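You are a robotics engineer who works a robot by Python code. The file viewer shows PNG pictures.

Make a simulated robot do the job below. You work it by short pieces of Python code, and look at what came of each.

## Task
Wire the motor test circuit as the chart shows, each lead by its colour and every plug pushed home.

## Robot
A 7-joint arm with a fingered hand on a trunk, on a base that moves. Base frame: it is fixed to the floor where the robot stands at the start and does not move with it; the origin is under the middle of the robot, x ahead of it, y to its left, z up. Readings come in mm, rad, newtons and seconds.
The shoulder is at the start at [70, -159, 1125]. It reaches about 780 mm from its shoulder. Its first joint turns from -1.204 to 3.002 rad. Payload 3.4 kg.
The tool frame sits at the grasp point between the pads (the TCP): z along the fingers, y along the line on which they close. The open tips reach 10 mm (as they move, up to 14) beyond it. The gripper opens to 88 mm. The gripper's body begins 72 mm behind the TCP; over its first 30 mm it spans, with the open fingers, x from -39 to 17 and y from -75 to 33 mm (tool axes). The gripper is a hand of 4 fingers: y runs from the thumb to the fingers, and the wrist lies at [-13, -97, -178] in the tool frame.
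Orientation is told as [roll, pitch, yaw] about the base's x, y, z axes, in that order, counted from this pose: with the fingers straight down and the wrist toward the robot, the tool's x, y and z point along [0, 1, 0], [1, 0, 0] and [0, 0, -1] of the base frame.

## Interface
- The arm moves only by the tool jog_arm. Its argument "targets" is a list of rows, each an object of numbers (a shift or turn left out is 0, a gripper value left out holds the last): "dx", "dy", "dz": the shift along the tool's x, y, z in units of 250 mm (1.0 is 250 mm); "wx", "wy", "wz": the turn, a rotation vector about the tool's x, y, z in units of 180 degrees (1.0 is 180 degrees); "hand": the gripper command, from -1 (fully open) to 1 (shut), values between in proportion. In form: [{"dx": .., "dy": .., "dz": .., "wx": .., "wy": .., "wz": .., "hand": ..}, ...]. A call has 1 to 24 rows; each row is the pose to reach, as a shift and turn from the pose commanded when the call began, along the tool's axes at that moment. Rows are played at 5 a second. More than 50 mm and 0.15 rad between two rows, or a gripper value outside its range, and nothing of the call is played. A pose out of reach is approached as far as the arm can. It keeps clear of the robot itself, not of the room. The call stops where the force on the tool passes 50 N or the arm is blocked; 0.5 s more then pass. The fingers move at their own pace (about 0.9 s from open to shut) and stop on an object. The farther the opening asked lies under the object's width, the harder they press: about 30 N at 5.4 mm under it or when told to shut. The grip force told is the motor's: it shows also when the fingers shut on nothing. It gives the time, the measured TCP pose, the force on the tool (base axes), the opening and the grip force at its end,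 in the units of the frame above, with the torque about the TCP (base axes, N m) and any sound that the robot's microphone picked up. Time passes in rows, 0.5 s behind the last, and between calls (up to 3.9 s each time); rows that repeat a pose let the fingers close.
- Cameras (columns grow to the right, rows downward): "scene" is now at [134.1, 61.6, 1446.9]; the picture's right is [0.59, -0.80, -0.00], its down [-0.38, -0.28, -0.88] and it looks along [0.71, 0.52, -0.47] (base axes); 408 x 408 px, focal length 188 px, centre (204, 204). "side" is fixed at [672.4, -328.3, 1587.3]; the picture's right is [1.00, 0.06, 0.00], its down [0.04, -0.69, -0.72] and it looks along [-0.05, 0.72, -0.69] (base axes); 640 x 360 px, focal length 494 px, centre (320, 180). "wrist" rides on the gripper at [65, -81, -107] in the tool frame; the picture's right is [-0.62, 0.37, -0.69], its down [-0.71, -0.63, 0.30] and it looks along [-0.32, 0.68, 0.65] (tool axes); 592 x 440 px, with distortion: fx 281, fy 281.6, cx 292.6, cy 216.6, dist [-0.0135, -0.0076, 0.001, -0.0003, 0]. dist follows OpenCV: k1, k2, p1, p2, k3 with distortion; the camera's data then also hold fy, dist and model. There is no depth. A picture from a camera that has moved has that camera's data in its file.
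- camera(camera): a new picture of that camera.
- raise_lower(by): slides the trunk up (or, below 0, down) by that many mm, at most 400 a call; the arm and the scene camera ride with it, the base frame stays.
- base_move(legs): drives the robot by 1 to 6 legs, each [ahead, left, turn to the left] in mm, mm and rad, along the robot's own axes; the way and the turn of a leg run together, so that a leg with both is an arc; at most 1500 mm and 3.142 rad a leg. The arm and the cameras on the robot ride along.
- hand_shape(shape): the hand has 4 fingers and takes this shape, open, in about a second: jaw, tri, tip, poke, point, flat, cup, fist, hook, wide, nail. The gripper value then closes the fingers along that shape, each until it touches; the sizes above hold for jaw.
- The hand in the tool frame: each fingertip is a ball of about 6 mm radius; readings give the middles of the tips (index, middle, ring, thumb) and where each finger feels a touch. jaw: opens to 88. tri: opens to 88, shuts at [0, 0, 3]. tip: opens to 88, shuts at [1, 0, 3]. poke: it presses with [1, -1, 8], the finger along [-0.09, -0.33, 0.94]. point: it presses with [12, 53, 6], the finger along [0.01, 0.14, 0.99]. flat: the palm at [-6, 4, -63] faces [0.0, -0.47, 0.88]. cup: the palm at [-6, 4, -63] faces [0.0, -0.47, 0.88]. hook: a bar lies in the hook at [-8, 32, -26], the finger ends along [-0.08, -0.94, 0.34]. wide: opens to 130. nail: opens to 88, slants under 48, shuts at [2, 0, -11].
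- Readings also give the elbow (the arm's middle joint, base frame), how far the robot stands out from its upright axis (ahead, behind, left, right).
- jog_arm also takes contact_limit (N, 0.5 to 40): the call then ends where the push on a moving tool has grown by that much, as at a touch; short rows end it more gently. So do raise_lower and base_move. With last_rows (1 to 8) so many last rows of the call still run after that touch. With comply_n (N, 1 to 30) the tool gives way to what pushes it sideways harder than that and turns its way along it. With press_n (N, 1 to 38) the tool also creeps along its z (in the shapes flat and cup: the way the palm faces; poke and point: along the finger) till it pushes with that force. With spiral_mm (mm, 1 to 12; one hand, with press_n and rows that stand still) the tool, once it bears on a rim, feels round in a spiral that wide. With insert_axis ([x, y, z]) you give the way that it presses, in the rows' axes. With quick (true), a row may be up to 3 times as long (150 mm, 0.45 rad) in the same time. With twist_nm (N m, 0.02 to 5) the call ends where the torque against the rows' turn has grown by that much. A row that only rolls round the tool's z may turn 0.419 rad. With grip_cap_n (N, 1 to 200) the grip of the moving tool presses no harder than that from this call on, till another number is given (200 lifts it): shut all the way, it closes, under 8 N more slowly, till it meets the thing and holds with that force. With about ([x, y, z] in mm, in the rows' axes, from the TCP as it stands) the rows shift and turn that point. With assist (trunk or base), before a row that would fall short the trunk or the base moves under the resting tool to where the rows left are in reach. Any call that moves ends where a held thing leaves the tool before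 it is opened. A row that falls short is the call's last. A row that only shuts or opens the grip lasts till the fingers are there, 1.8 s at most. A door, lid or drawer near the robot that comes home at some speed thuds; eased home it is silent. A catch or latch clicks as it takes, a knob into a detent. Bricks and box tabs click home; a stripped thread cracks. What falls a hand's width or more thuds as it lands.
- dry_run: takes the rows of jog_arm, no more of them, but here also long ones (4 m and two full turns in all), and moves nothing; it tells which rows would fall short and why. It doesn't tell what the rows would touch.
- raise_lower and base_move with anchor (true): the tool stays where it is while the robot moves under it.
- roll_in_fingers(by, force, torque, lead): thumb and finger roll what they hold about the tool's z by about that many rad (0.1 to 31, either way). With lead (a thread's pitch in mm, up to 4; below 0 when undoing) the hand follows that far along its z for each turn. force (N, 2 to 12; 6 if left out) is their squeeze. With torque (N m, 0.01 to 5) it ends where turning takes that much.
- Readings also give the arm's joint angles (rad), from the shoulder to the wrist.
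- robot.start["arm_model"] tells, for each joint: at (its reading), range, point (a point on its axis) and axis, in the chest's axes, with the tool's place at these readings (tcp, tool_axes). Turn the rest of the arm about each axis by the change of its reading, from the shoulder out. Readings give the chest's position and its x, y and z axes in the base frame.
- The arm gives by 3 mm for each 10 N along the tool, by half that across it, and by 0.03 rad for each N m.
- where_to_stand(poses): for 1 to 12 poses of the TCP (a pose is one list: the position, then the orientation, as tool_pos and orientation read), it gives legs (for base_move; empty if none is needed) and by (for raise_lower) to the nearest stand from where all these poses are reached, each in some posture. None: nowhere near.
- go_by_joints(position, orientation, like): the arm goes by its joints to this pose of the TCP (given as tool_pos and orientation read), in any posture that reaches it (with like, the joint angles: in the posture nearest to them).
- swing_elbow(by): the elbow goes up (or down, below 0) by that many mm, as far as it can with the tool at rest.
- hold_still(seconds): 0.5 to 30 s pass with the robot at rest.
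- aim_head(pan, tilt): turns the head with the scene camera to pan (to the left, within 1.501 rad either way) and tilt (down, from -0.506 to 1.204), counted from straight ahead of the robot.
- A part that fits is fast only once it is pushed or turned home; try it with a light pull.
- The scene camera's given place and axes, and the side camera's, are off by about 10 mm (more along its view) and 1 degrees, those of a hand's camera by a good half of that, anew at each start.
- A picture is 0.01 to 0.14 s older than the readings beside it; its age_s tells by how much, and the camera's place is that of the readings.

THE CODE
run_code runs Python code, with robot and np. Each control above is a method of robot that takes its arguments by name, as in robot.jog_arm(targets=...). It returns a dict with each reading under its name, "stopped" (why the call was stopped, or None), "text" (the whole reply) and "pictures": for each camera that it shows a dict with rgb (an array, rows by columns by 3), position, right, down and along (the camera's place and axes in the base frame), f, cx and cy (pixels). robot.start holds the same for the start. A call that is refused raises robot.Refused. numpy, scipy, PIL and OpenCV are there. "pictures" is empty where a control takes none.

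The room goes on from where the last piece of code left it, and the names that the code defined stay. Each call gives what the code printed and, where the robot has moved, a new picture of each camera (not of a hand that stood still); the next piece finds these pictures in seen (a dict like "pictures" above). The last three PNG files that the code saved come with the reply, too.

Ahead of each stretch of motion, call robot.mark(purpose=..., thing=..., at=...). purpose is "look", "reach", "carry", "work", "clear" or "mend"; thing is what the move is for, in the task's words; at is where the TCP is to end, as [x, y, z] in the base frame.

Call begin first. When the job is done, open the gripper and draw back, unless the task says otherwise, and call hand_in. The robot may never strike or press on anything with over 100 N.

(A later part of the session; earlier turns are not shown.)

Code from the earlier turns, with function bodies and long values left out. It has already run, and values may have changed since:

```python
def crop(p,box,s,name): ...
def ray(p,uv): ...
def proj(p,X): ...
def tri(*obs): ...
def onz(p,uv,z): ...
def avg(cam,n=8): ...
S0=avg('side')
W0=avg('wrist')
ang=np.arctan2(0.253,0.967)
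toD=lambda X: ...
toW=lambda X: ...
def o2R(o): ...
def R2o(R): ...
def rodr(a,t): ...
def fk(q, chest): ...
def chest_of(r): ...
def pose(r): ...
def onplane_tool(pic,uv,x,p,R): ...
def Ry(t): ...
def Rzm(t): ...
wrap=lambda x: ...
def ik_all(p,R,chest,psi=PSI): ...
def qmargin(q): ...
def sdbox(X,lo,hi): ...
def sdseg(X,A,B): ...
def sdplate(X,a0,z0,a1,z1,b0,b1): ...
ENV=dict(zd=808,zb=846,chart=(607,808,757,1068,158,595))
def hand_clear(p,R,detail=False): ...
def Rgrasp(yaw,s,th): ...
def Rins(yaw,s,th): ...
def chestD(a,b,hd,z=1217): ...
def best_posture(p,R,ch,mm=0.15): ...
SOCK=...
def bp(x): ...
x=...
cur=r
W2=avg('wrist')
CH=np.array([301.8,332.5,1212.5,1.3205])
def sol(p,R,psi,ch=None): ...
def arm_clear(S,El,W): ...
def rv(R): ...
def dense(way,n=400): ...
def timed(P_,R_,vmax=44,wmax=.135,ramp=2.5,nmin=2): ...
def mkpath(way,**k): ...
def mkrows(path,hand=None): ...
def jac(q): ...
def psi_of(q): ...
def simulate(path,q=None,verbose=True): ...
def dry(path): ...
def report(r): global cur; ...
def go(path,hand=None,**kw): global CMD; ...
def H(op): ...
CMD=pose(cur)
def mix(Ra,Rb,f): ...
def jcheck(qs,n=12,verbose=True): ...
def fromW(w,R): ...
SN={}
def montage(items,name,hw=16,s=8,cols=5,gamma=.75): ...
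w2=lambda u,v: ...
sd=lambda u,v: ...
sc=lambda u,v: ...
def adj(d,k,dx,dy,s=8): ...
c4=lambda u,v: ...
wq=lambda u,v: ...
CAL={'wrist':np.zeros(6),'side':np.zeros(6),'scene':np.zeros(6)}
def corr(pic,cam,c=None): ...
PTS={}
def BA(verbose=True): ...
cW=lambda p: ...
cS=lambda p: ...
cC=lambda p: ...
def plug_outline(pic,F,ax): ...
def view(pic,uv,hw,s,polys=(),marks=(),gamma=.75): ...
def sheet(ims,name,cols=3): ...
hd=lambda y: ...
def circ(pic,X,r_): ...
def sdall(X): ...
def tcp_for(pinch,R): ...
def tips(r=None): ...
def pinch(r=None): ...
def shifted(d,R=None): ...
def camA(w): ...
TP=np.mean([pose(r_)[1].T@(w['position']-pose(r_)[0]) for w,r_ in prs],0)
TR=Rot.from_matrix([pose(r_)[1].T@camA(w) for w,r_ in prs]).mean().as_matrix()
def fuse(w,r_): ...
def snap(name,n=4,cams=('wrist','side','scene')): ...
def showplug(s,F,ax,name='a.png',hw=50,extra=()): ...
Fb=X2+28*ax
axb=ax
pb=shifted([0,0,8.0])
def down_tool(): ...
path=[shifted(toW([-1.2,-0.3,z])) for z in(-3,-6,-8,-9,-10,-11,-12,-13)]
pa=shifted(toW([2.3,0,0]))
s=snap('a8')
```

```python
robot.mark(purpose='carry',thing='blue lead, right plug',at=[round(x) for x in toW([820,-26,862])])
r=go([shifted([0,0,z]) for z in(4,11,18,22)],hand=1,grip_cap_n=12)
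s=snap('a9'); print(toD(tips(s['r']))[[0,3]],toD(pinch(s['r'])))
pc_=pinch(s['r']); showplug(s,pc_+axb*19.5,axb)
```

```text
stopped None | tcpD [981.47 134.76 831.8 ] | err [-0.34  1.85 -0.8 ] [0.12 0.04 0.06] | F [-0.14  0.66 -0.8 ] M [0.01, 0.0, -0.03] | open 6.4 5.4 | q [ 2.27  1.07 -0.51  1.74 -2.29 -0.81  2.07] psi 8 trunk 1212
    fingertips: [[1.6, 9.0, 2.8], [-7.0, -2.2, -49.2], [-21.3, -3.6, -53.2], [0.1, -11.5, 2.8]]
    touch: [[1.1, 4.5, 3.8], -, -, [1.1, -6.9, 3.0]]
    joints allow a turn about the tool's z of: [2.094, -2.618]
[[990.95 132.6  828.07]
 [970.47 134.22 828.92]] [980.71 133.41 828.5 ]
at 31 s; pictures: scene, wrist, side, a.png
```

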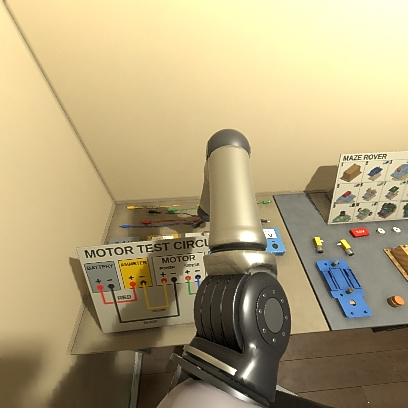

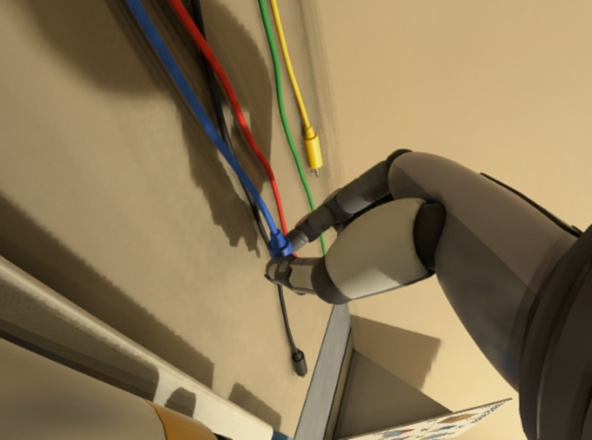

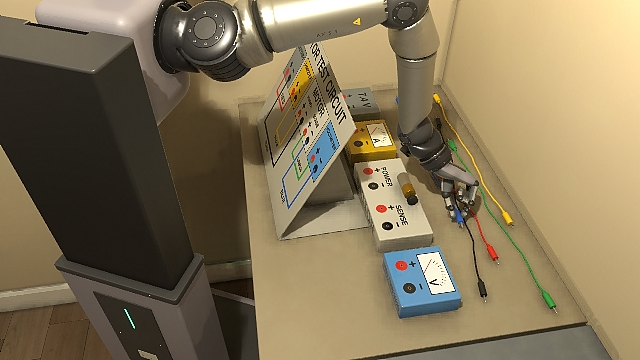

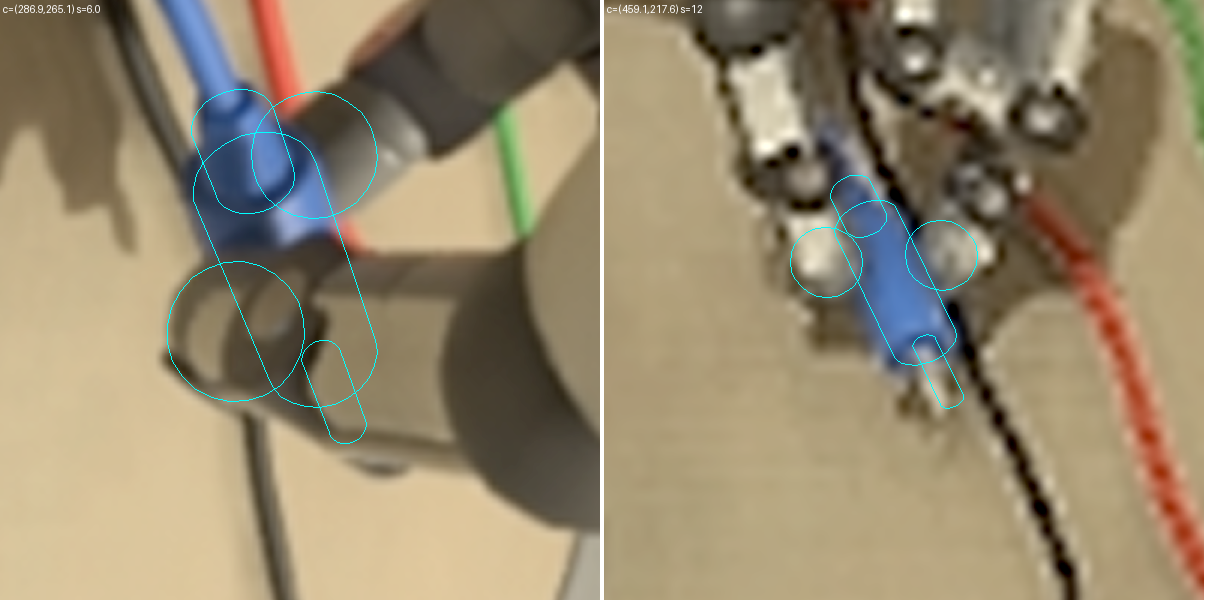

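```python
CAPS=[((0,-11.5,2.8),(0,-20,-16),6.5),((0,-20,-16),(0,-30,-42),8),((0,-30,-42),(-2,-38,-70),14),((1,9,2.8),(2,19,-10),6),((2,19,-10),(4,28,-30),7),((4,28,-30),(8,26,-72),8),
((-7,-2,-49),(-8,4,-33),6),((-8,4,-33),(-8,26,-28),7),((-8,26,-28),(-9,27,-74),8),((-21,-4,-53),(-22,2,-38),6),((-22,2,-38),(-24,23,-32),7),((-24,23,-32),(-28,26,-72),8),
((-25,15,-78),(-25,-35,-105),15),((5,15,-78),(2,-35,-105),15),((-10,15,-78),(-10,-35,-105),15),((-13,-45,-110),(-13,-97,-178),38),((70,-93,-120),(10,-80,-135),15)]
CP=np.array([np.r_[np.array(a)*(1-f)+np.array(b)*f,r_] for a,b,r_ in CAPS for f in np.linspace(0,1,7)])
def vis(camp,X,p,R): return (sdseg(CP[:,:3]@R.T+p,X,camp)-CP[:,3]).min()
SP=cS(S0)['position']; HP=cC(SN['a9']['scene'])['position']; WP=TP+TR@CAL['wrist'][:3]
for k in('V-','V+','S-','S+'): SOCK[k]=tuple(toD(PTS[k])[:2])
for k,uv in {'P+':(447,564),'P-':(465,616),'A-':(414,467)}.items(): SOCK[k]=tuple(toD(onz(cS(S0),sd(*uv),841.6))[:2])
SOCK['A+']=(SOCK['A-'][0]+1,SOCK['A-'][1]+49); SOCK['B+']=(836,581); SOCK['B-']=(835,532); print({k:np.round(v,1).tolist() for k,v in SOCK.items()})
ENV.update(zd=800.5,zb=841.6)
def scan(k,s,th,yaws,g=19.5):
    for yaw in yaws:
        R=Rins(yaw,s,th); pin=toW([*SOCK[k],ENV['zb']+g]); p=tcp_for(pin,R); hc=hand_clear(p,R,True); x=best_posture(p,R,CH)
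        up=np.array([0,0,22.]); tip=pin+up-[0,0,g+13]; so=toW([*SOCK[k],ENV['zb']])
        if min(v[0] for v in hc.values())<0 or x is None: continue
        print(yaw,{a:b[0] for a,b in hc.items() if b[0]<25},bp(x),'vis side',round(vis(SP,tip,p+up,R)),round(vis(SP,so,p+up,R)),'wrist',round(vis(p+up+R@(WP+.2*(-WP)),tip,p+up,R)),round(vis(p+up+R@(WP+.2*(-WP)),so,p+up,R)))
scan('V-',-1,31,range(0,181,15))
```

```text
{'B+': [836, 581], 'B-': [835, 532], 'A+': [833.2, 431.2], 'A-': [832.2, 382.2], 'P+': [828.5, 284.5], 'P-': [826.9, 236.7], 'S+': [825.7, 169.2], 'S-': [824.4, 121.4], 'V+': [821.3, 23.7], 'V-': [820.3, -26.4]}
0 {'boxes': 13} c41 psi-24 d332 rng(-36, 24) vis side -2 2 wrist -4 -1
15 {'boxes': 8} c89 psi-24 d350 rng(-56, 12) vis side -7 -4 wrist -4 -1
30 {'boxes': 7} c96 psi-36 d379 rng(-68, 4) vis side -4 -6 wrist -4 -1
45 {'boxes': 9} c96 psi-44 d414 rng(-64, 0) vis side -4 -8 wrist -4 -1
60 {'boxes': 10} c96 psi104 d453 rng(-59, 124) vis side -3 -7 wrist -4 -1
75 {'boxes': 9} c96 psi104 d491 rng(-56, 124) vis side 3 -1 wrist -4 -1
90 {'boxes': 7} c96 psi104 d527 rng(-52, 124) vis side -4 -6 wrist -4 -1
105 {'boxes': 7} c96 psi96 d559 rng(-40, 124) vis side -8 -8 wrist -4 -1
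at 31 s; pictures: none, as the robot has not moved
```

```python
path=mkpath([(CMD[0]+toW([-3,-60,8]),CMD[1])],vmax=22)
r=go(path,hand=1,grip_cap_n=22)
s=snap('a10'); print(toD(tips(s['r']))[[0,3]],toD(pinch(s['r'])))
pc_=pinch(s['r']); showplug(s,pc_+axb*19.5,axb)
```

```text
stopped None | tcpD [980.34  73.14 838.9 ] | err [ 1.52  0.23 -1.7 ] [0.12 0.04 0.17] | F [0.  0.  0.7] M [-0.01, 0.04, 0.02] | open 4.9 10.1 | q [ 2.37  1.08 -0.75  1.75 -2.44 -0.69  2.21] psi -1 trunk 1212
    fingertips: [[0.8, 9.4, 4.0], [-7.0, -2.2, -49.2], [-21.3, -3.6, -53.2], [0.8, -9.4, 3.4]]
    touch: [[1.3, 6.1, 3.8], -, -, [0.9, -6.2, 2.8]]
    joints allow a turn about the tool's z of: [2.269, -2.618]
[[988.86  70.68 834.99]
 [970.29  73.62 835.57]] [979.58  72.15 835.28]
at 33 s; pictures: scene, wrist, side, a.png
```

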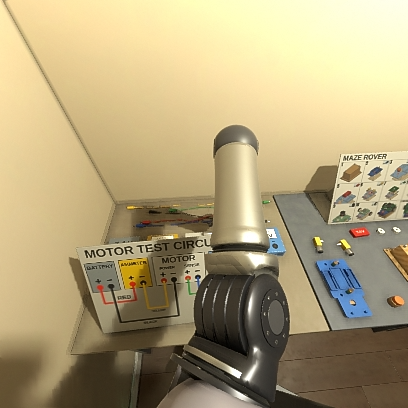

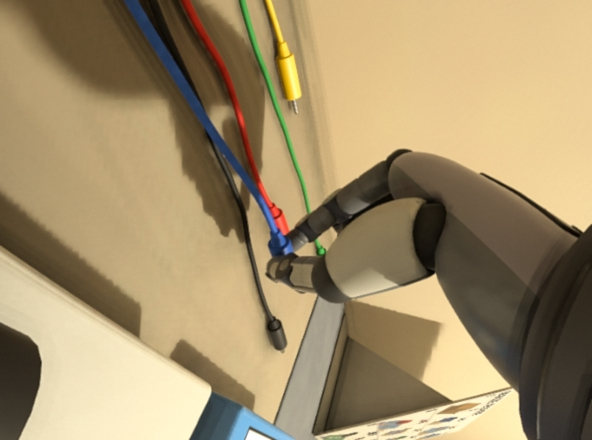

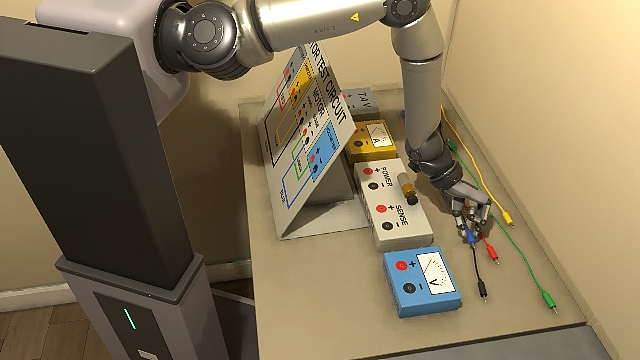

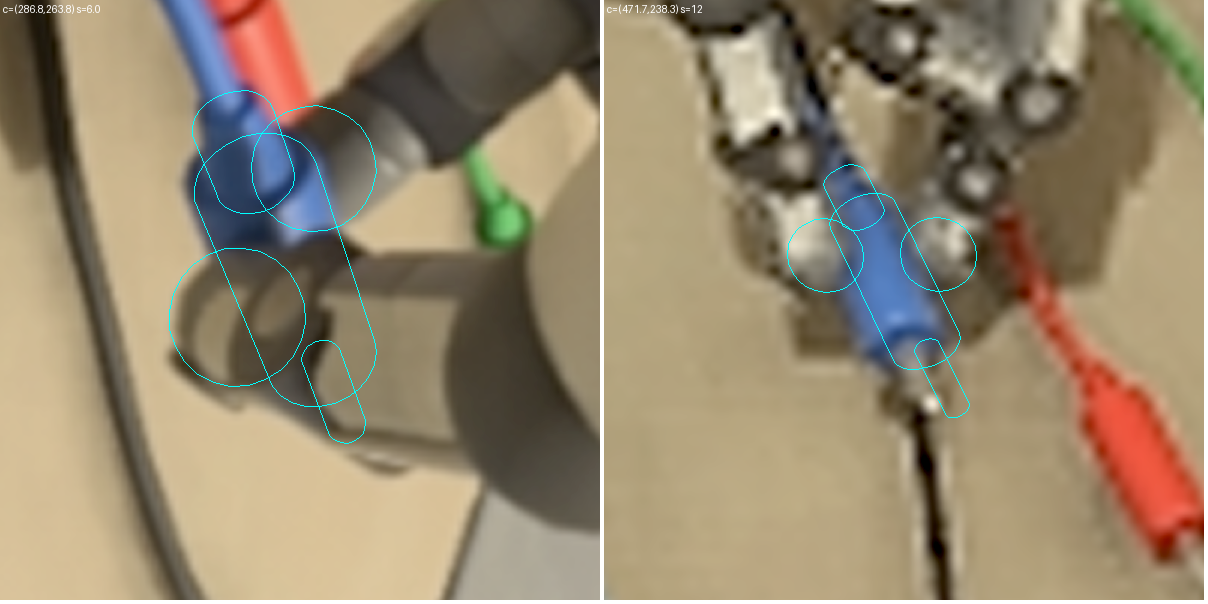

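```python
Rv=Rins(78,-1,32); Rg=CMD[1]
Pv=tcp_for(toW([*SOCK['V-'],841.6+19.5+30]),Rv)
way=[(toW([972,-30,868]),mix(Rg,Rv,.22)),(toW([940,-92,905]),mix(Rg,Rv,.55)),(toW([870,-70,915]),mix(Rg,Rv,.88)),(Pv,Rv)]
path=mkpath(way,vmax=35,wmax=.12); o=simulate(path); dry(path)
```

```text
0 [979.  66. 842.] [ 2.4   1.08 -0.81  1.75 -2.49 -0.65  2.25] psi-2 h26 a58 e0 (-76, 119)
2 [977.  16. 854.] [ 2.78  1.13 -1.24  1.73 -2.86 -0.49  2.52] psi-4 h45 a69 e1 (-84, 128)
4 [970. -38. 872.] [ 2.97  1.05 -1.79  1.75 -2.86 -0.42  2.94] psi-22 h53 a127 e157 (-92, 128)
6 [958. -75. 891.] [ 2.97  0.78 -2.    1.88 -2.86 -0.45  3.  ] psi-27 h64 a188 e264 (-96, 128)
8 [941. -92. 905.] [ 2.97  0.48 -2.01  2.   -2.86 -0.43  2.97] psi-21 h77 a194 e306 (-96, 128)
10 [918. -88. 911.] [ 2.97  0.29 -1.93  2.09 -2.86 -0.36  2.87] psi-16 h80 a194 e308 (-96, 128)
12 [884. -76. 915.] [ 2.97  0.19 -1.88  2.15 -2.86 -0.24  2.7 ] psi-14 h79 a194 e292 (-96, 128)
14 [838. -46. 903.] [ 2.97  0.14 -1.88  2.18 -2.86 -0.07  2.47] psi-13 h55 a194 e284 (-92, 128)
16 [820. -29. 892.] [ 2.97  0.18 -1.94  2.14 -2.86  0.17  2.24] psi-14 h38 a194 e273 (-88, 128)
rows 17 min hand 26 min arm 58 qm 0.0
dry: would fall short: row 4, 5, 6, 7, 8, 9, 10, 11, 12, 13, 14, 15, 16, 17 (row 4: joint 1, 5 at its end (1 is at the shoulder); short by 27.0 mm and 0.087 rad; another posture of the arm reaches the last pose; with assist the robot looks for a place from which the rows are in reach)
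at 33 s; pictures: scene, wrist, side
```

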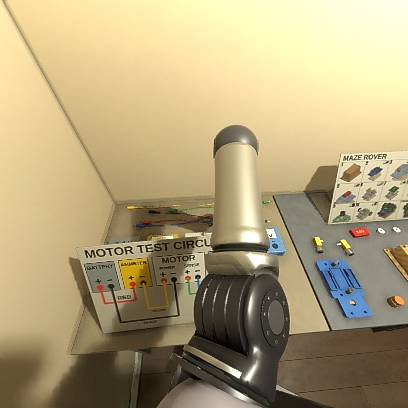

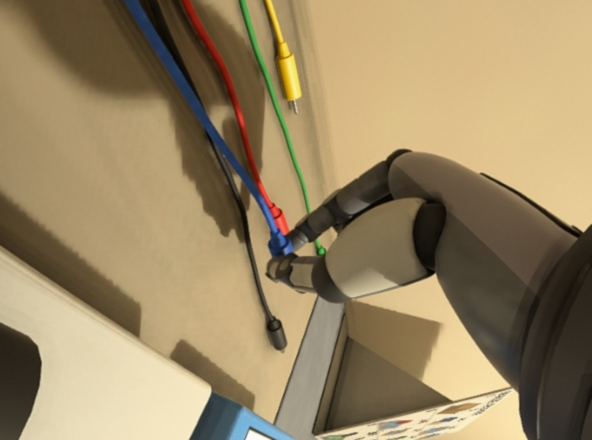

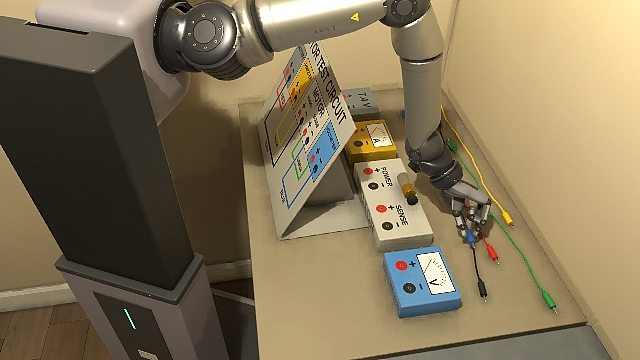

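```python
qc=np.array(cur['joint angles'])
def solb(p,R,psi,sgn=1):
    o=ik_all(p,R,CH,np.radians([float(psi)]))
    if o is None: return None
    q=o[0][np.sign(o[0][:,5])==sgn]; return q[qmargin(q).argmax()]
for f,pt in((.55,[940,-92,905]),(.7,[930,-90,915]),(.8,[920,-90,915])):
  for psi in(-20,0,20):
    q=solb(toW(pt),mix(Rg,Rv,f),psi); print(f,psi,q); jcheck([qc,q],n=8)
for psi in(-30,-15,0,15): print(psi,solb(Pv,Rv,psi))
```

```text
0.55 -20 [ 0.47  1.96  0.72  1.33 -1.59  0.88  1.42]
(977,77,840)h21a57 (882,79,750)h-41a28 (804,71,705)h-54a12 (772,50,695)h-40a6 (792,9,720)h-42a31 (855,-48,788)h-25a94 (940,-92,905)h77a148
min hand -56 arm 5
0.55 0 [ 0.78  2.12  0.71  1.33 -1.9   0.67  1.47]
(977,77,840)h21a57 (891,89,750)h-41a28 (823,90,703)h-54a13 (796,74,692)h-50a4 (815,33,715)h-43a26 (869,-31,783)h-26a85 (940,-92,905)h77a151
min hand -56 arm 4
0.55 20 [ 1.03  2.29  0.78  1.33 -2.35  0.49  1.67]
(977,77,840)h21a57 (902,105,748)h-42a28 (845,118,701)h-54a12 (826,106,690)h-49a3 (846,62,714)h-45a22 (890,-11,783)h-26a80 (940,-92,905)h77a151
min hand -55 arm 3
0.7 -20 [ 0.78  1.95  0.41  1.2  -1.67  1.1   1.61]
(977,77,840)h21a57 (896,79,755)h-35a34 (831,75,710)h-46a21 (805,59,700)h-57a12 (822,21,726)h-45a31 (871,-36,795)h-32a93 (930,-90,915)h85a133
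min hand -57 arm 12
0.7 0 [ 0.97  2.13  0.52  1.2  -1.99  0.91  1.67]
(977,77,840)h21a57 (902,92,752)h-38a32 (843,97,705)h-51a18 (820,84,695)h-52a6 (837,44,721)h-43a24 (881,-21,792)h-33a83 (930,-90,915)h85a133
min hand -58 arm 6
0.7 20 [ 1.16  2.3   0.66  1.2  -2.38  0.76  1.82]
(977,77,840)h21a57 (909,109,749)h-34a30 (859,125,702)h-53a14 (845,117,693)h-50a3 (863,73,721)h-45a20 (899,-4,792)h-33a76 (930,-90,915)h85a133
min hand -57 arm 3
0.8 -20 [ 1.06  1.96  0.15  1.08 -1.69  1.24  1.72]
(977,77,840)h21a57 (908,78,760)h-30a39 (854,76,716)h-43a29 (833,63,707)h-52a18 (848,28,732)h-45a32 (883,-28,800)h-29a90 (920,-90,915)h84a128
min hand -52 arm 18
0.8 0 [ 1.15  2.14  0.36  1.08 -2.01  1.07  1.77]
(977,77,840)h21a57 (911,93,754)h-30a35 (861,100,708)h-46a22 (843,90,699)h-55a9 (857,52,726)h-43a22 (890,-15,796)h-33a79 (920,-90,915)h84a128
min hand -57 arm 9
0.8 20 [ 1.29  2.3   0.55  1.08 -2.38  0.93  1.9 ]
(977,77,840)h21a57 (917,111,751)h-27a31 (874,130,705)h-50a13 (863,123,698)h-52a4 (879,80,727)h-45a17 (906,2,797)h-32a71 (920,-90,915)h84a128
min hand -57 arm 4
-30 [ 1.29  1.97 -0.2   1.36 -1.57  1.59  1.53]
-15 [ 1.26  2.14  0.03  1.36 -1.78  1.43  1.55]
0 [ 1.3   2.3   0.21  1.36 -2.    1.27  1.6 ]
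15 [ 1.36  2.46  0.36  1.36 -2.24  1.13  1.69]
at 33 s; pictures: none, as the robot has not moved
```

```python
sp=cS(SN['a1']['side']); Rc=Rzm(CH[3])
def rayR(uv):
    o,d=ray(sp,uv); return Rc.T@(o-[CH[0],CH[1],0]),Rc.T@d
def at_y(uv,y): o,d=rayR(uv); return o+d*(y-o[1])/d[1]
for w in(50,60,70,80,90,100): print(w,'BR',at_y((170,292),-w),'BL',at_y((62,257),w),'FR',at_y((192,255),-w),'top FR',at_y((133,40),-w))
for w in(80,90,100,110): print('casing',w,at_y((178,303),-w),at_y((54,264),w),at_y((202,259),-w))
print('chest',at_y((188,85),-92),at_y((160,122),-92))
crop(SN['a1']['side'],(0,0,300,360),3,'a.png')
```

```text
50 BR [-88.38 -50.   707.79] BL [-189.28   50.    911.03] FR [  7.99 -50.   712.95] top FR [  13.35  -50.   1224.66]
60 BR [-98.13 -60.   726.38] BL [-183.     60.    899.26] FR [ -3.81 -60.   731.43] top FR [   1.43  -60.   1232.28]
70 BR [-107.88  -70.    744.97] BL [-176.73   70.    887.48] FR [-15.61 -70.   749.91] top FR [ -10.48  -70.   1239.89]
80 BR [-117.63  -80.    763.56] BL [-170.45   80.    875.71] FR [-27.4  -80.   768.39] top FR [ -22.39  -80.   1247.51]
90 BR [-127.39  -90.    782.15] BL [-164.17   90.    863.93] FR [-39.2  -90.   786.88] top FR [ -34.3   -90.   1255.12]
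100 BR [-137.14 -100.    800.74] BL [-157.9   100.    852.16] FR [ -51.   -100.    805.36] top FR [ -46.21 -100.   1262.74]
casing 80 [-107.71  -80.    709.97] [-189.49   80.    879.48] [ -0.05 -80.   720.72]
casing 90 [-117.69  -90.    729.77] [-183.53   90.    867.77] [-12.47 -90.   740.28]
casing 100 [-127.66 -100.    749.58] [-177.57  100.    856.05] [ -24.89 -100.    759.84]
casing 110 [-137.64 -110.    769.38] [-171.61  110.    844.34] [ -37.31 -110.    779.4 ]
chest [  66.12  -92.   1122.19] [ -27.97  -92.   1111.92]
at 33 s; pictures: a.png
```

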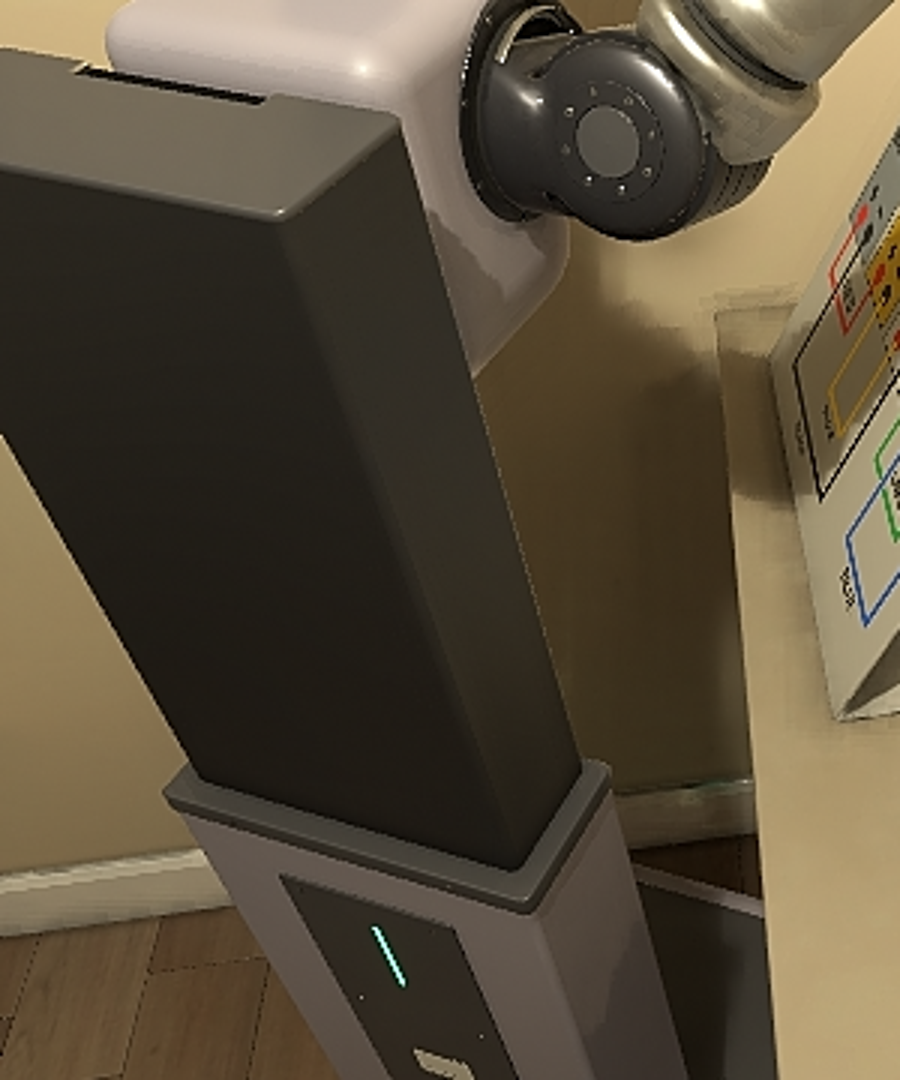

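```python
GR={'redR':(1020,45,-90,-1,36),'blackR':(962,-31,-101,-1,32),'greenR':(1072,-76,-90,-1,40),'yelR':(1090,123,-90,-1,40),
'redL':(1010,485,95,1,40),'blackL':(1067,463,85,1,40),'greenL':(1069,369,90,1,40),'yelL':(1095,540,85,1,40),'blueL':(980,340,88,1,40)}
INSP={'V-':(-1,32,[45,75,105,135,165]),'S-':(1,40,[0,30,60,90,120,150,180]),'A+':(-1,36,[135,150,165,180]),'B+':(1,40,[75,90,105]),'P-':(-1,32,[135,150,-150,-135]),'B-':(1,40,[75,90,105,120]),'V+':(-1,40,[30,45,135,150,165,180]),'S+':(1,40,[15,135,150,165,180]),'P+':(-1,40,[165,180,-165]),'A-':(1,40,[135,150,165,180])}
def score(p,R,ch,sg):
    o=ik_all(p,R,ch,np.radians([-5.,15,35]))
    if o is None: return -9
    q=o[0];m=(np.sign(q[:,5])==sg)&(q[:,1]<np.pi/2)&(q[:,1]>-1.5)
    if not m.any(): return -9
    q=q[m];c=arm_clear(o[3],o[1][m],o[4]);d=np.linalg.norm(o[4]-o[3])
    s=np.minimum.reduce([qmargin(q)/.3,(np.pi/2-q[:,1])/.35,c/35,np.full(len(q),(573-d)/25)])
    return np.sort(s)[-2] if len(s)>1 else s[0]
def evalstand(st,sg,verbose=False):
    ch=chestD(*st);out={}
    for k,(a,b,y,s_,th) in GR.items(): out[k]=score(toW([a,b,809]),Rgrasp(y,s_,th),ch,sg)
    for k,(s_,th,ys) in INSP.items():
        v={y:score(toW([*SOCK[k],863]),Rins(y,s_,th),ch,sg) for y in ys}; out[k]=max(v.values())
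        if verbose: print(k,{y:round(float(x),1) for y,x in v.items()})
    if verbose: print({k:round(float(out[k]),1) for k in GR})
    return out
res=[]
for hdg in(0,10,20,30,40):
  amax=505+58*np.cos(np.radians(hdg))-128*np.sin(np.radians(hdg))
  for a in(amax,amax-35,amax-70):
    for b in(230,280,330):
      for z in(1212,1170):
        o=evalstand((a,b,hdg,z),1); k=min(o,key=o.get); res.append((round(float(o[k]),2),k,round(a),b,hdg,z))
res.sort(reverse=True); print(*res[:10],sep='\n')
evalstand(res[0][2:],1,True); print(); evalstand(res[0][2:],-1,True);
```

```text
(0.17, 'A-', 470, 330, 10, 1212)
(0.16, 'A-', 470, 330, 10, 1170)
(0.09, 'V-', 446, 330, 20, 1212)
(0.08, 'yelL', 421, 280, 30, 1212)
(0.08, 'V-', 446, 330, 20, 1170)
(0.06, 'A-', 505, 330, 10, 1212)
(0.05, 'V-', 516, 230, 20, 1170)
(0.03, 'A-', 446, 280, 20, 1170)
(0.02, 'V-', 516, 230, 20, 1212)
(0.02, 'A-', 505, 330, 10, 1170)
V- {45: -2.2, 75: -2.1, 105: 0.5, 135: 0.1, 165: -9.0}
S- {0: 1.0, 30: 1.3, 60: 0.2, 90: 0.0, 120: -0.1, 150: 0.9, 180: 1.4}
A+ {135: 1.2, 150: 1.4, 165: 0.8, 180: 0.6}
B+ {75: 0.4, 90: 0.3, 105: 0.1}
P- {135: 1.7, 150: 1.2, -150: -0.1, -135: -0.2}
B- {75: 0.8, 90: 0.7, 105: 0.0, 120: -0.2}
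V+ {30: 0.6, 45: -2.9, 135: 0.3, 150: -0.2, 165: -0.2, 180: -0.1}
S+ {15: 1.1, 135: 0.1, 150: 0.5, 165: 1.0, 180: 1.4}
P+ {165: 1.1, 180: 0.5, -165: 0.0}
A- {135: -0.3, 150: -0.1, 165: -0.3, 180: 0.2}
{'redR': 1.6, 'blackR': 2.0, 'greenR': 2.3, 'yelR': 1.8, 'redL': 1.0, 'blackL': 1.1, 'greenL': 1.6, 'yelL': 0.4, 'blueL': 0.7}

V- {45: -2.2, 75: -2.1, 105: 0.5, 135: 0.6, 165: -9.0}
S- {0: 1.0, 30: 1.3, 60: 1.6, 90: 2.1, 120: 1.8, 150: 1.8, 180: 1.4}
A+ {135: 1.2, 150: 1.4, 165: 1.5, 180: 1.3}
B+ {75: 0.4, 90: 0.3, 105: 0.1}
P- {135: 1.7, 150: 1.7, -150: 1.3, -135: 1.1}
B- {75: 0.8, 90: 0.7, 105: 0.5, 120: 0.3}
V+ {30: 0.6, 45: -2.9, 135: 1.1, 150: 1.4, 165: 1.3, 180: 1.1}
S+ {15: 1.1, 135: 1.8, 150: 1.7, 165: 1.4, 180: 1.4}
P+ {165: 1.9, 180: 2.3, -165: 2.1}
A- {135: 1.1, 150: 0.8, 165: 0.5, 180: 0.2}
{'redR': 1.1, 'blackR': 0.7, 'greenR': 1.0, 'yelR': 1.8, 'redL': 0.5, 'blackL': 0.2, 'greenL': 1.6, 'yelL': -0.2, 'blueL': 0.7}
at 33 s; pictures: none, as the robot has not moved
```

```python
KEY={k:(toW([a,b,809]),Rgrasp(y,s_,th),[1,-1] if s_<0 else [1]) for k,(a,b,y,s_,th) in GR.items()}
KI={'V-':(-1,32,[165,180,195],[-1]),'S-':(1,40,[90,105],[1]),'A+':(-1,36,[150,165,180],[1,-1]),'B+':(1,40,[75,90,105],[1]),'P-':(-1,32,[135,150],[1,-1]),'B-':(1,40,[75,90,105],[1]),'V+':(-1,40,[165,180],[-1]),'S+':(1,40,[135,150],[1]),'P+':(-1,40,[165,180],[1,-1]),'A-':(1,40,[90,105,120],[1])}
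def ev2(st):
    ch=chestD(*st);o={k:max(score(p,R,ch,g) for g in gs) for k,(p,R,gs) in KEY.items()}
    for k,(s_,th,ys,gs) in KI.items(): o[k]=max(score(toW([*SOCK[k],863]),Rins(y,s_,th),ch,g) for y in ys for g in gs)
    return o
res=[]
for hdg in(-10,0,10,20,30):
  amax=505+58*np.cos(np.radians(hdg))-128*abs(np.sin(np.radians(hdg)))
  for a in(amax,amax-35,amax-70):
    for b in(200,245,290,335):
        o=ev2((a,b,hdg,1212)); bad={k:round(float(v),1) for k,v in o.items() if v<.8}; res.append((round(sum(min(v,1) if v>-.5 else -.5 for v in o.values()),1),round(a),b,hdg,bad))
res.sort(key=lambda x:-x[0]); print(*res[:14],sep='\n')
```

```text
(np.float64(17.2), 516, 335, 20, {'blueL': 0.7, 'S-': -0.1})
(np.float64(17.1), 491, 245, 30, {'blueL': 0.7, 'S-': 0.2, 'S+': 0.3})
(np.float64(16.8), 481, 335, 20, {'blueL': 0.7, 'V-': 0.4, 'S-': -0.1, 'S+': 0.7})
(np.float64(16.8), 491, 335, 30, {'blueL': 0.7, 'V-': 0.6, 'S-': 0.0, 'V+': 0.5})
(np.float64(16.8), 456, 290, 30, {'blueL': 0.7, 'V-': 0.6, 'S-': 0.1, 'S+': 0.6})
(np.float64(16.7), 481, 290, 20, {'blueL': 0.7, 'S-': 0.1, 'B+': 0.7, 'S+': 0.4})
(np.float64(16.6), 516, 290, 20, {'blueL': 0.7, 'S-': 0.1, 'B+': 0.5, 'S+': 0.5})
(np.float64(16.6), 491, 290, 30, {'blueL': 0.7, 'S-': -0.3, 'V+': 0.7, 'S+': 0.6})
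(np.float64(16.6), 456, 245, 30, {'yelL': 0.7, 'blueL': 0.7, 'S-': -0.0, 'S+': 0.2})
(np.float64(16.1), 491, 200, 30, {'yelL': 0.7, 'blueL': 0.7, 'S-': 0.2, 'B+': 0.7, 'S+': -0.1})
(np.float64(15.7), 446, 335, 20, {'blueL': 0.7, 'V-': -9.0, 'S-': 0.0, 'S+': 0.7})
(np.float64(15.5), 505, 335, 10, {'yelL': 0.5, 'blueL': 0.7, 'V-': 0.6, 'S-': 0.1, 'B+': 0.3, 'B-': 0.7, 'S+': 0.6})
(np.float64(15.5), 456, 335, 30, {'blueL': 0.7, 'V-': -9.0, 'S-': -0.2, 'V+': 0.7})
(np.float64(15.4), 540, 335, 10, {'yelL': 0.5, 'blueL': 0.7, 'S-': -0.1, 'B+': 0.2, 'B-': 0.6, 'S+': 0.7})
at 33 s; pictures: none, as the robot has not moved
```

```python
CH_old=CH.copy()
ST=(503,268,24)
print({k:round(float(v),1) for k,v in ev2((*ST,1212)).items()})
CH[:]=chestD(*ST,1212)
for psi in(-15,0,15,30): print(psi,solb(*CMD,psi,-1))
for yaw in(165,180):
  Rv=Rins(yaw,-1,32); Pv=tcp_for(toW([*SOCK['V-'],841.6+19.5+30]),Rv)
  way=[(toW([972,-30,868]),mix(Rg,Rv,.2)),(toW([935,-92,905]),mix(Rg,Rv,.55)),(toW([865,-70,915]),mix(Rg,Rv,.88)),(Pv,Rv)]
  path=mkpath(way,vmax=35,wmax=.12); o=simulate(path,q=solb(*CMD,5,-1))
for yaw in (0,15,30,75,90,105):
    R=Rins(yaw,1,40);p=toW([*SOCK['S-'],863]); print('S-',yaw,[None if (x:=solb(p,R,ps,1)) is None else x.round(2).tolist() for ps in(-25,0)],hand_clear(p,R,True))
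CH[:]=CH_old
```

```text
{'redR': 1.6, 'blackR': 1.8, 'greenR': 1.8, 'yelR': 2.4, 'redL': 1.3, 'blackL': 1.5, 'greenL': 1.6, 'yelL': 1.0, 'blueL': 0.7, 'V-': 1.3, 'S-': 0.2, 'A+': 2.0, 'B+': 0.7, 'P-': 1.7, 'B-': 1.0, 'V+': 1.2, 'S+': 0.3, 'P+': 2.3, 'A-': 1.4}
-15 [ 1.94  0.1  -0.25  2.08 -2.39 -0.76  2.66]
0 [ 1.98  0.32 -0.14  2.08 -2.39 -0.91  2.44]
15 [ 2.    0.55 -0.02  2.08 -2.42 -1.06  2.25]
30 [ 1.99  0.78  0.11  2.08 -2.48 -1.2   2.06]
0 [979.  66. 842.] [ 2.01  0.42 -0.13  2.09 -2.44 -0.94  2.38] psi4 h26 a83 e0 (-76, 128)
2 [977.  15. 854.] [ 2.21  0.62 -0.36  2.11 -2.8  -0.72  2.37] psi2 h47 a105 e0 (-92, 128)
4 [971. -33. 869.] [ 2.69  0.96 -0.69  2.02 -2.86 -0.36  1.88] psi19 h57 a132 e0 (-100, 128)
6 [962. -63. 884.] [ 2.85  0.97 -0.89  1.86 -2.86  0.08  1.72] psi17 h67 a132 e0 (-108, 128)
8 [949. -85. 897.] [ 2.84  1.   -0.96  1.65 -2.86  0.5   1.64] psi13 h81 a130 e0 (-112, 128)
10 [934. -92. 905.] [ 2.73  1.05 -0.92  1.45 -2.86  0.87  1.58] psi9 h81 a91 e0 (-119, 128)
12 [915. -89. 910.] [ 2.55  1.11 -0.82  1.28 -2.86  1.17  1.52] psi6 h71 a68 e0 (-128, 128)
14 [889. -81. 914.] [ 2.32  1.15 -0.68  1.15 -2.86  1.43  1.45] psi2 h61 a58 e0 (-128, 128)
16 [858. -65. 914.] [ 2.08  1.16 -0.52  1.11 -2.86  1.62  1.35] psi-3 h61 a64 e0 (-128, 128)
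18 [827. -32. 895.] [ 1.88  1.12 -0.37  1.18 -2.86  1.64  1.26] psi-6 h40 a97 e0 (-104, 128)
19 [823. -27. 892.] [ 1.85  1.12 -0.35  1.19 -2.86  1.64  1.25] psi-6 h37 a102 e0 (-104, 128)
rows 20 min hand 26 min arm 58 qm 0.0
0 [979.  66. 842.] [ 2.01  0.42 -0.13  2.09 -2.44 -0.93  2.38] psi4 h26 a84 e0 (-76, 128)
3 [975. -11. 861.] [ 2.42  0.81 -0.49  2.07 -2.86 -0.55  2.1 ] psi11 h52 a129 e1 (-96, 128)
6 [964. -60. 882.] [ 2.75  0.93 -0.81  1.86 -2.86  0.07  1.72] psi14 h67 a132 e0 (-108, 128)
9 [945. -88. 900.] [ 2.67  0.97 -0.87  1.56 -2.86  0.67  1.57] psi7 h81 a125 e0 (-116, 128)
12 [922. -90. 909.] [ 2.41  1.03 -0.75  1.29 -2.86  1.14  1.46] psi1 h74 a88 e0 (-128, 128)
15 [887. -80. 914.] [ 2.1   1.04 -0.58  1.12 -2.86  1.5   1.31] psi-7 h68 a82 e0 (-128, 128)
18 [839. -46. 904.] [ 1.83  0.96 -0.45  1.16 -2.86  1.66  1.13] psi-15 h49 a101 e0 (-108, 128)
20 [823. -26. 892.] [ 1.75  0.91 -0.39  1.21 -2.86  1.65  1.08] psi-16 h37 a100 e0 (-100, 128)
rows 21 min hand 26 min arm 80 qm 0.0
S- 0 [[1.95, 1.07, -0.57, 2.38, -1.34, 1.36, -1.73], [-0.23, 1.8, 1.8, 2.38, -1.49, 0.96, -1.79]] {'boxes': (21, 8)}
S- 15 [[2.01, 0.99, -0.65, 2.28, -1.56, 1.27, -1.63], [-0.38, 1.89, 1.97, 2.28, -1.79, 0.88, -1.59]] {'boxes': (21, 8)}
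S- 30 [[2.01, 0.9, -0.67, 2.18, -1.78, 1.23, -1.54], [2.59, 1.18, -0.98, 2.18, -2.07, 0.88, -1.39]] {'boxes': (21, 8)}
S- 75 [[1.91, 0.64, -0.57, 1.88, -2.32, 1.26, -1.39], [2.17, 0.95, -0.51, 1.88, -2.71, 1.06, -1.09]] {'boxes': (21, 8)}
S- 90 [[1.88, 0.54, -0.53, 1.8, -2.46, 1.28, -1.39], [2.08, 0.85, -0.4, 1.8, -2.86, 1.12, -1.07]] {'boxes': (21, 8)}
S- 105 [[1.85, 0.44, -0.5, 1.74, -2.6, 1.28, -1.41], [2.01, 0.75, -0.31, 1.74, -3.0, 1.17, -1.08]] {'boxes': (21, 8)}
at 33 s; pictures: none, as the robot has not moved
```

```python
CH[:]=chestD(*ST,1212)
mid=(toW([972,-85,885]),mix(Rg,Rins(140,-1,32),.08))
qm_=solb(*mid,0,-1); print('mid',qm_)
for yaw in(105,120,135,150,165):
  Rv=Rins(yaw,-1,32); Pv=tcp_for(toW([*SOCK['V-'],841.6+19.5+30]),Rv)
  for psi in(-35,-20):
    q=solb(Pv,Rv,psi,1); print(yaw,psi,q); jcheck([qm_,q],n=8)
CH[:]=CH_old
scan('V-',-1,32,[])
CH[:]=chestD(*ST,1212); scan('V-',-1,32,range(105,200,15)); CH[:]=CH_old
```

```text
mid [ 2.45  0.77 -0.7   2.06 -3.07 -0.61  2.42]
105 -35 [ 1.91  1.18 -0.83  1.54 -1.91  1.67  1.19]
(972,-85,885)h67a131 (889,-90,836)h15a128 (823,-69,815)h-9a125 (787,-38,815)h-33a113 (782,-15,830)h-31a114 (799,-10,856)h-6a117 (821,-29,892)h37a116
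min hand -33 arm 112
105 -20 [ 2.37  1.29 -1.08  1.54 -2.1   1.51  1.26]
(972,-85,885)h67a131 (902,-97,846)h30a129 (844,-84,826)h6a128 (810,-57,823)h-17a128 (801,-32,836)h-18a127 (808,-21,860)h1a126 (821,-29,892)h37a126
min hand -23 arm 126
120 -35 [ 1.79  1.12 -0.72  1.41 -2.06  1.71  1.18]
(972,-85,885)h67a131 (899,-91,837)h20a128 (838,-76,815)h-7a124 (803,-50,813)h-30a113 (793,-28,827)h-30a115 (804,-19,854)h-7a113 (822,-29,892)h37a102
min hand -34 arm 102
120 -20 [ 2.11  1.25 -0.82  1.41 -2.25  1.57  1.27]
(972,-85,885)h67a131 (910,-92,842)h23a129 (858,-78,819)h-4a127 (824,-55,816)h-24a122 (811,-34,829)h-26a123 (813,-23,855)h-4a111 (822,-29,892)h37a102
min hand -31 arm 102
135 -35 [ 1.7   1.05 -0.64  1.3  -2.2   1.75  1.15]
(972,-85,885)h67a131 (908,-93,838)h22a127 (853,-82,816)h-5a123 (818,-61,814)h-25a114 (805,-40,828)h-30a113 (809,-27,854)h-6a100 (822,-28,892)h37a74
min hand -32 arm 74
135 -20 [ 1.91  1.18 -0.63  1.3  -2.4   1.63  1.25]
(972,-85,885)h67a131 (918,-88,840)h20a128 (871,-75,816)h-4a126 (837,-55,812)h-31a116 (820,-36,826)h-29a116 (818,-25,853)h-6a100 (822,-28,892)h37a74
min hand -34 arm 74
150 -35 [ 1.64  0.96 -0.59  1.23 -2.34  1.77  1.09]
(972,-85,885)h67a131 (916,-94,841)h25a127 (867,-88,820)h-3a122 (832,-71,818)h-22a116 (816,-51,831)h-27a111 (814,-35,856)h-4a103 (823,-28,892)h37a74
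min hand -27 arm 74
150 -20 [ 1.8   1.09 -0.51  1.23 -2.53  1.68  1.2 ]
(972,-85,885)h67a131 (926,-86,840)h20a128 (883,-75,817)h-6a124 (850,-58,813)h-27a115 (830,-40,826)h-29a112 (822,-29,853)h-6a107 (823,-28,892)h37a74
min hand -34 arm 74
165 -35 [ 1.62  0.86 -0.57  1.19 -2.47  1.76  1.01]
(972,-85,885)h67a131 (924,-96,845)h29a127 (879,-93,826)h5a122 (845,-79,824)h-20a116 (826,-61,836)h-21a109 (819,-42,859)h-1a100 (823,-27,892)h37a92
min hand -24 arm 92
165 -20 [ 1.74  0.99 -0.45  1.19 -2.67  1.69  1.13]
(972,-85,885)h67a131 (933,-85,843)h23a127 (893,-76,821)h3a124 (861,-61,817)h-27a118 (838,-46,829)h-29a113 (826,-33,855)h-4a108 (823,-27,892)h37a102
min hand -32 arm 102
105 {'boxes': 7} c98 psi-44 d467 rng(-52, 124) vis side -7 -9 wrist -4 -1
120 {'boxes': 7} c98 psi-40 d488 rng(-48, 124) vis side -5 -5 wrist -4 -1
135 {'boxes': 7} c74 psi-48 d505 rng(-48, 108) vis side 2 6 wrist -4 -1
150 {'boxes': 7} c74 psi-48 d516 rng(-48, 92) vis side 3 8 wrist -4 -1
165 {'boxes': 7} c98 psi-8 d520 rng(-48, 76) vis side 4 9 wrist -4 -1
180 {'boxes': 7} c94 psi-8 d518 rng(-56, 56) vis side 6 10 wrist -4 -1
195 {'boxes': 7} c89 psi-12 d510 rng(-72, 59) vis side 8 12 wrist -4 -1
at 33 s; pictures: none, as the robot has not moved
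```

```python
w0=cW(W0)
for z in(200,260,320):
    print(z,[onz(w0,wq(*u),z)[:2].round().tolist() for u in [(0,897),(70,882),(130,895),(290,985),(330,1040),(333,1098)]])
print('wheel',onz(w0,wq(40,858),60),onz(w0,wq(40,858),120))
w2_=cW(W2); print('left leg foot',toD(onz(w2_,(128,305),0)),toD(onz(w2_,(128,317),0)))
im=(np.clip((W2['rgb']/255.)**0.5,0,1)*255).astype(np.uint8); crop(im,(0,240,280,440),4,'a.png')
```

```text
200 [[170.0, 182.0], [206.0, 147.0], [222.0, 98.0], [229.0, -90.0], [206.0, -164.0], [166.0, -204.0]]
260 [[172.0, 182.0], [206.0, 150.0], [221.0, 104.0], [227.0, -72.0], [206.0, -141.0], [168.0, -179.0]]
320 [[174.0, 183.0], [206.0, 153.0], [220.0, 110.0], [226.0, -55.0], [206.0, -119.0], [171.0, -154.0]]
wheel [209.64 180.23  60.  ] [209.42 181.02 120.  ]
left leg foot [615.09 662.95   0.  ] [625.71 619.71   0.  ]
at 33 s; pictures: a.png
```

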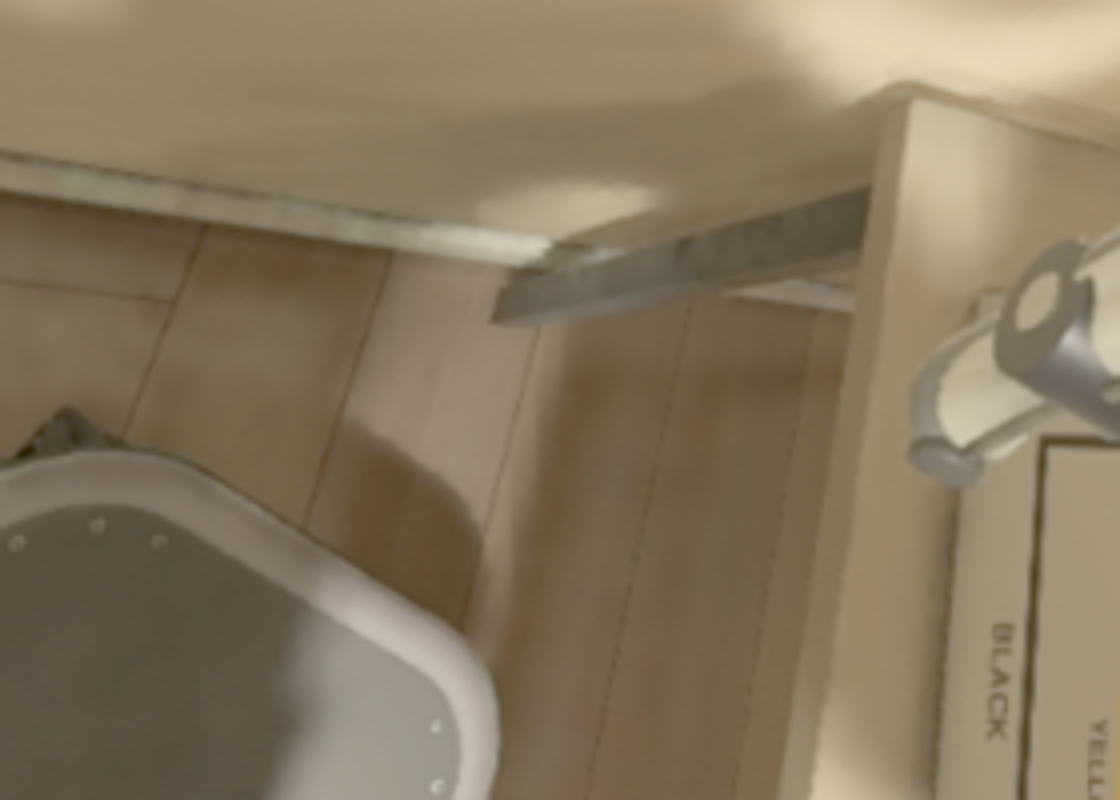

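```python
def leg_to(st):
    t=chestD(*st); cb=cur['robot x, y, heading']; th=t[3]-cb[2]; d=Rzm(-cb[2])@np.array([t[0]-cb[0],t[1]-cb[1],0])
    v=(1 if abs(th)<1e-6 else (th/2)/np.sin(th/2))*(Rzm(-th/2)@d); return [float(v[0]),float(v[1]),float(th)]
lg=leg_to(ST); print(lg)
robot.mark(purpose='carry',thing='blue lead, right plug',at=[round(x) for x in toW([820,-26,862])])
r=robot.base_move(legs=[lg],anchor=True)
def newCH(r):
    c=chest_of(r); b=r['robot x, y, heading']; CH[:]=[(c[0]+b[0])/2,(c[1]+b[1])/2,c[2],(c[3]+b[2])/2]
newCH(r); report(r); CMD=pose(r); print(toD(CH[:3]),np.degrees(CH[3]-ang), r['stands out'])
s=snap('a11'); pc_=pinch(s['r']); axb=hd(-98); showplug(s,pc_+axb*19.5,axb)
```

```text
[110.0411747474992, -70.92370768057363, -0.6462230706927534]
stopped None | tcpD [978.46  74.67 840.1 ] | err [-0.35  1.75 -0.5 ] [-0.03  0.18 -0.29] | F [-0.21  0.78 -0.4 ] M [0.02, 0.02, 0.0] | open 6.5 9.8 | q [ 1.99  0.74  0.11  2.08 -2.46 -1.19  2.09] psi 29 trunk 1213
    fingertips: [[2.3, 9.1, 3.6], [-7.0, -2.2, -49.2], [-21.1, -3.3, -54.8], [-0.7, -10.6, 2.3]]
    touch: [[2.3, 6.1, 3.9], -, -, [1.4, -5.6, 3.1]]
[ 504.05  265.62 1212.9 ] 23.984810426647346 [412.0, 251.0, 266.0, 422.0]
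at 39 s; pictures: scene, wrist, side, a.png
```

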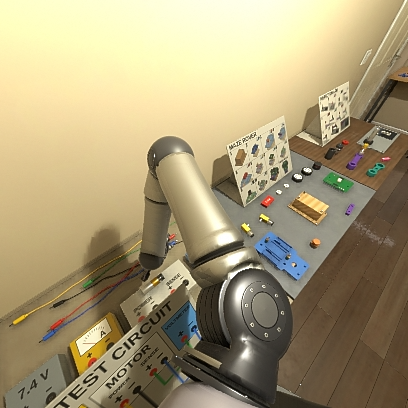

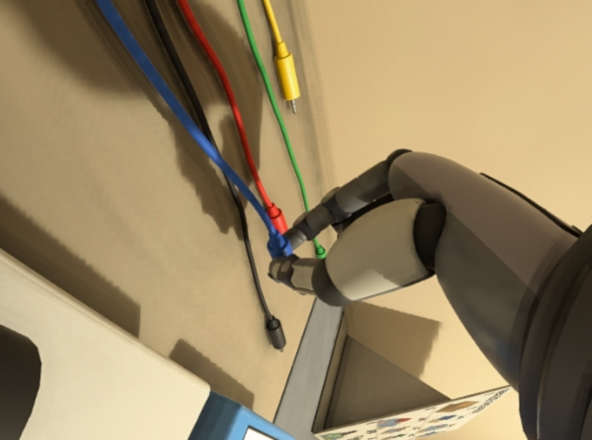

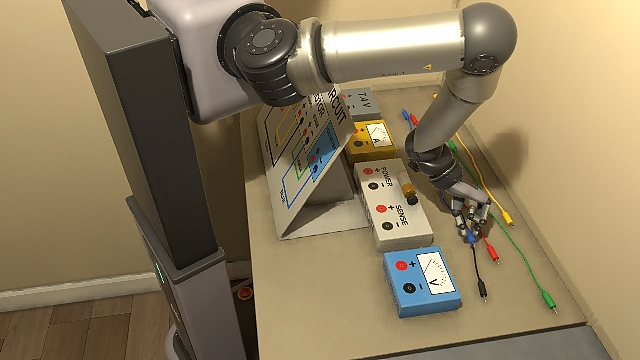

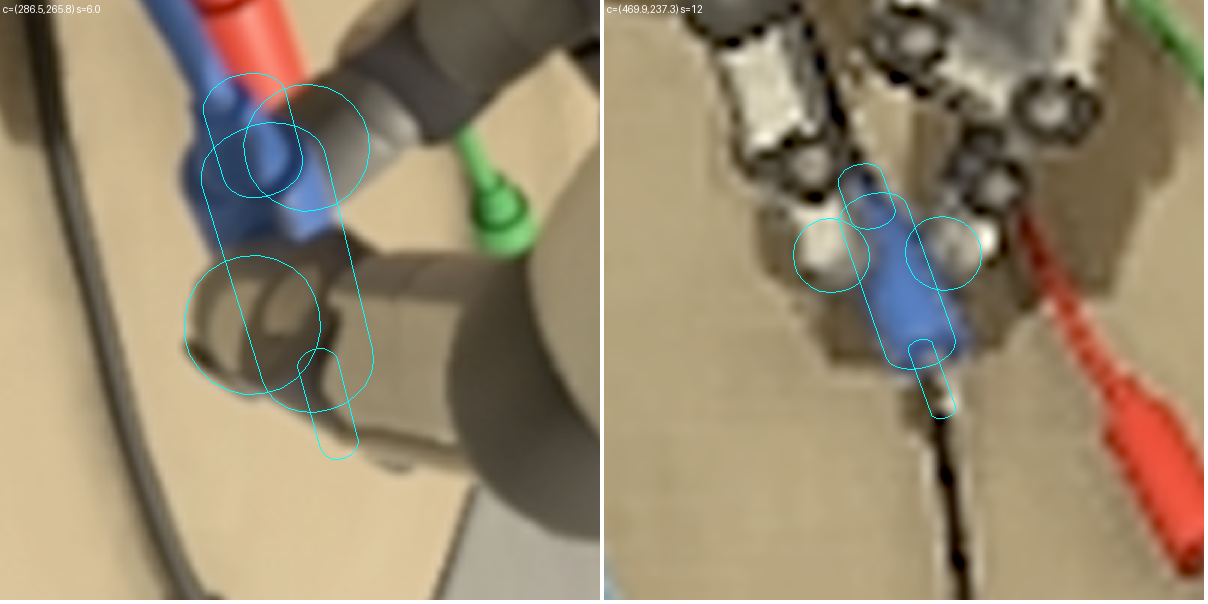

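```python
robot.mark(purpose='look',thing='sockets',at=[round(x) for x in CMD[0]])
r=robot.aim_head(pan=-0.33,tilt=1.12); cur=r
C2=avg('scene'); crop(C2,(40,60,370,330),4,'a.png')
Rg=CMD[1]
for yaw in(140,165,180):
  Rv=Rins(yaw,-1,30); Pv=tcp_for(toW([*SOCK['V-'],841.6+19.5+30]),Rv)
  way=[(toW([972,-30,868]),mix(Rg,Rv,.2)),(toW([935,-92,905]),mix(Rg,Rv,.55)),(toW([865,-70,915]),mix(Rg,Rv,.88)),(Pv,Rv)]
  path=mkpath(way,vmax=35,wmax=.12); o=simulate(path,verbose=False); print(yaw,o[len(o)//3][:2],o[-1][:2],max(x[4] for x in o)); dry(path)
```

```text
140 (array([ 2.97,  1.02, -1.03,  1.89, -2.86,  0.03,  1.76]), np.float64(18.098688501227798)) (array([ 2.51,  1.42, -0.78,  1.25, -2.86,  1.53,  1.53]), np.float64(10.340533112883367)) 33.97973921884704
dry: every row is in reach
165 (array([ 2.83,  0.97, -0.87,  1.86, -2.86,  0.09,  1.75]), np.float64(16.535580145691586)) (array([ 1.79,  1.12, -0.3 ,  1.17, -2.86,  1.67,  1.28]), np.float64(-6.500027608317751)) 0.014681146010747161
dry: every row is in reach
180 (array([ 2.72,  0.93, -0.84,  1.76, -2.86,  0.29,  1.68]), np.float64(11.219137805943694)) (array([ 1.71,  0.91, -0.36,  1.19, -2.86,  1.68,  1.11]), np.float64(-16.614103761120216)) 0.015403612313805737
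dry: every row is in reach
at 41 s; pictures: scene, wrist, side, a.png
```

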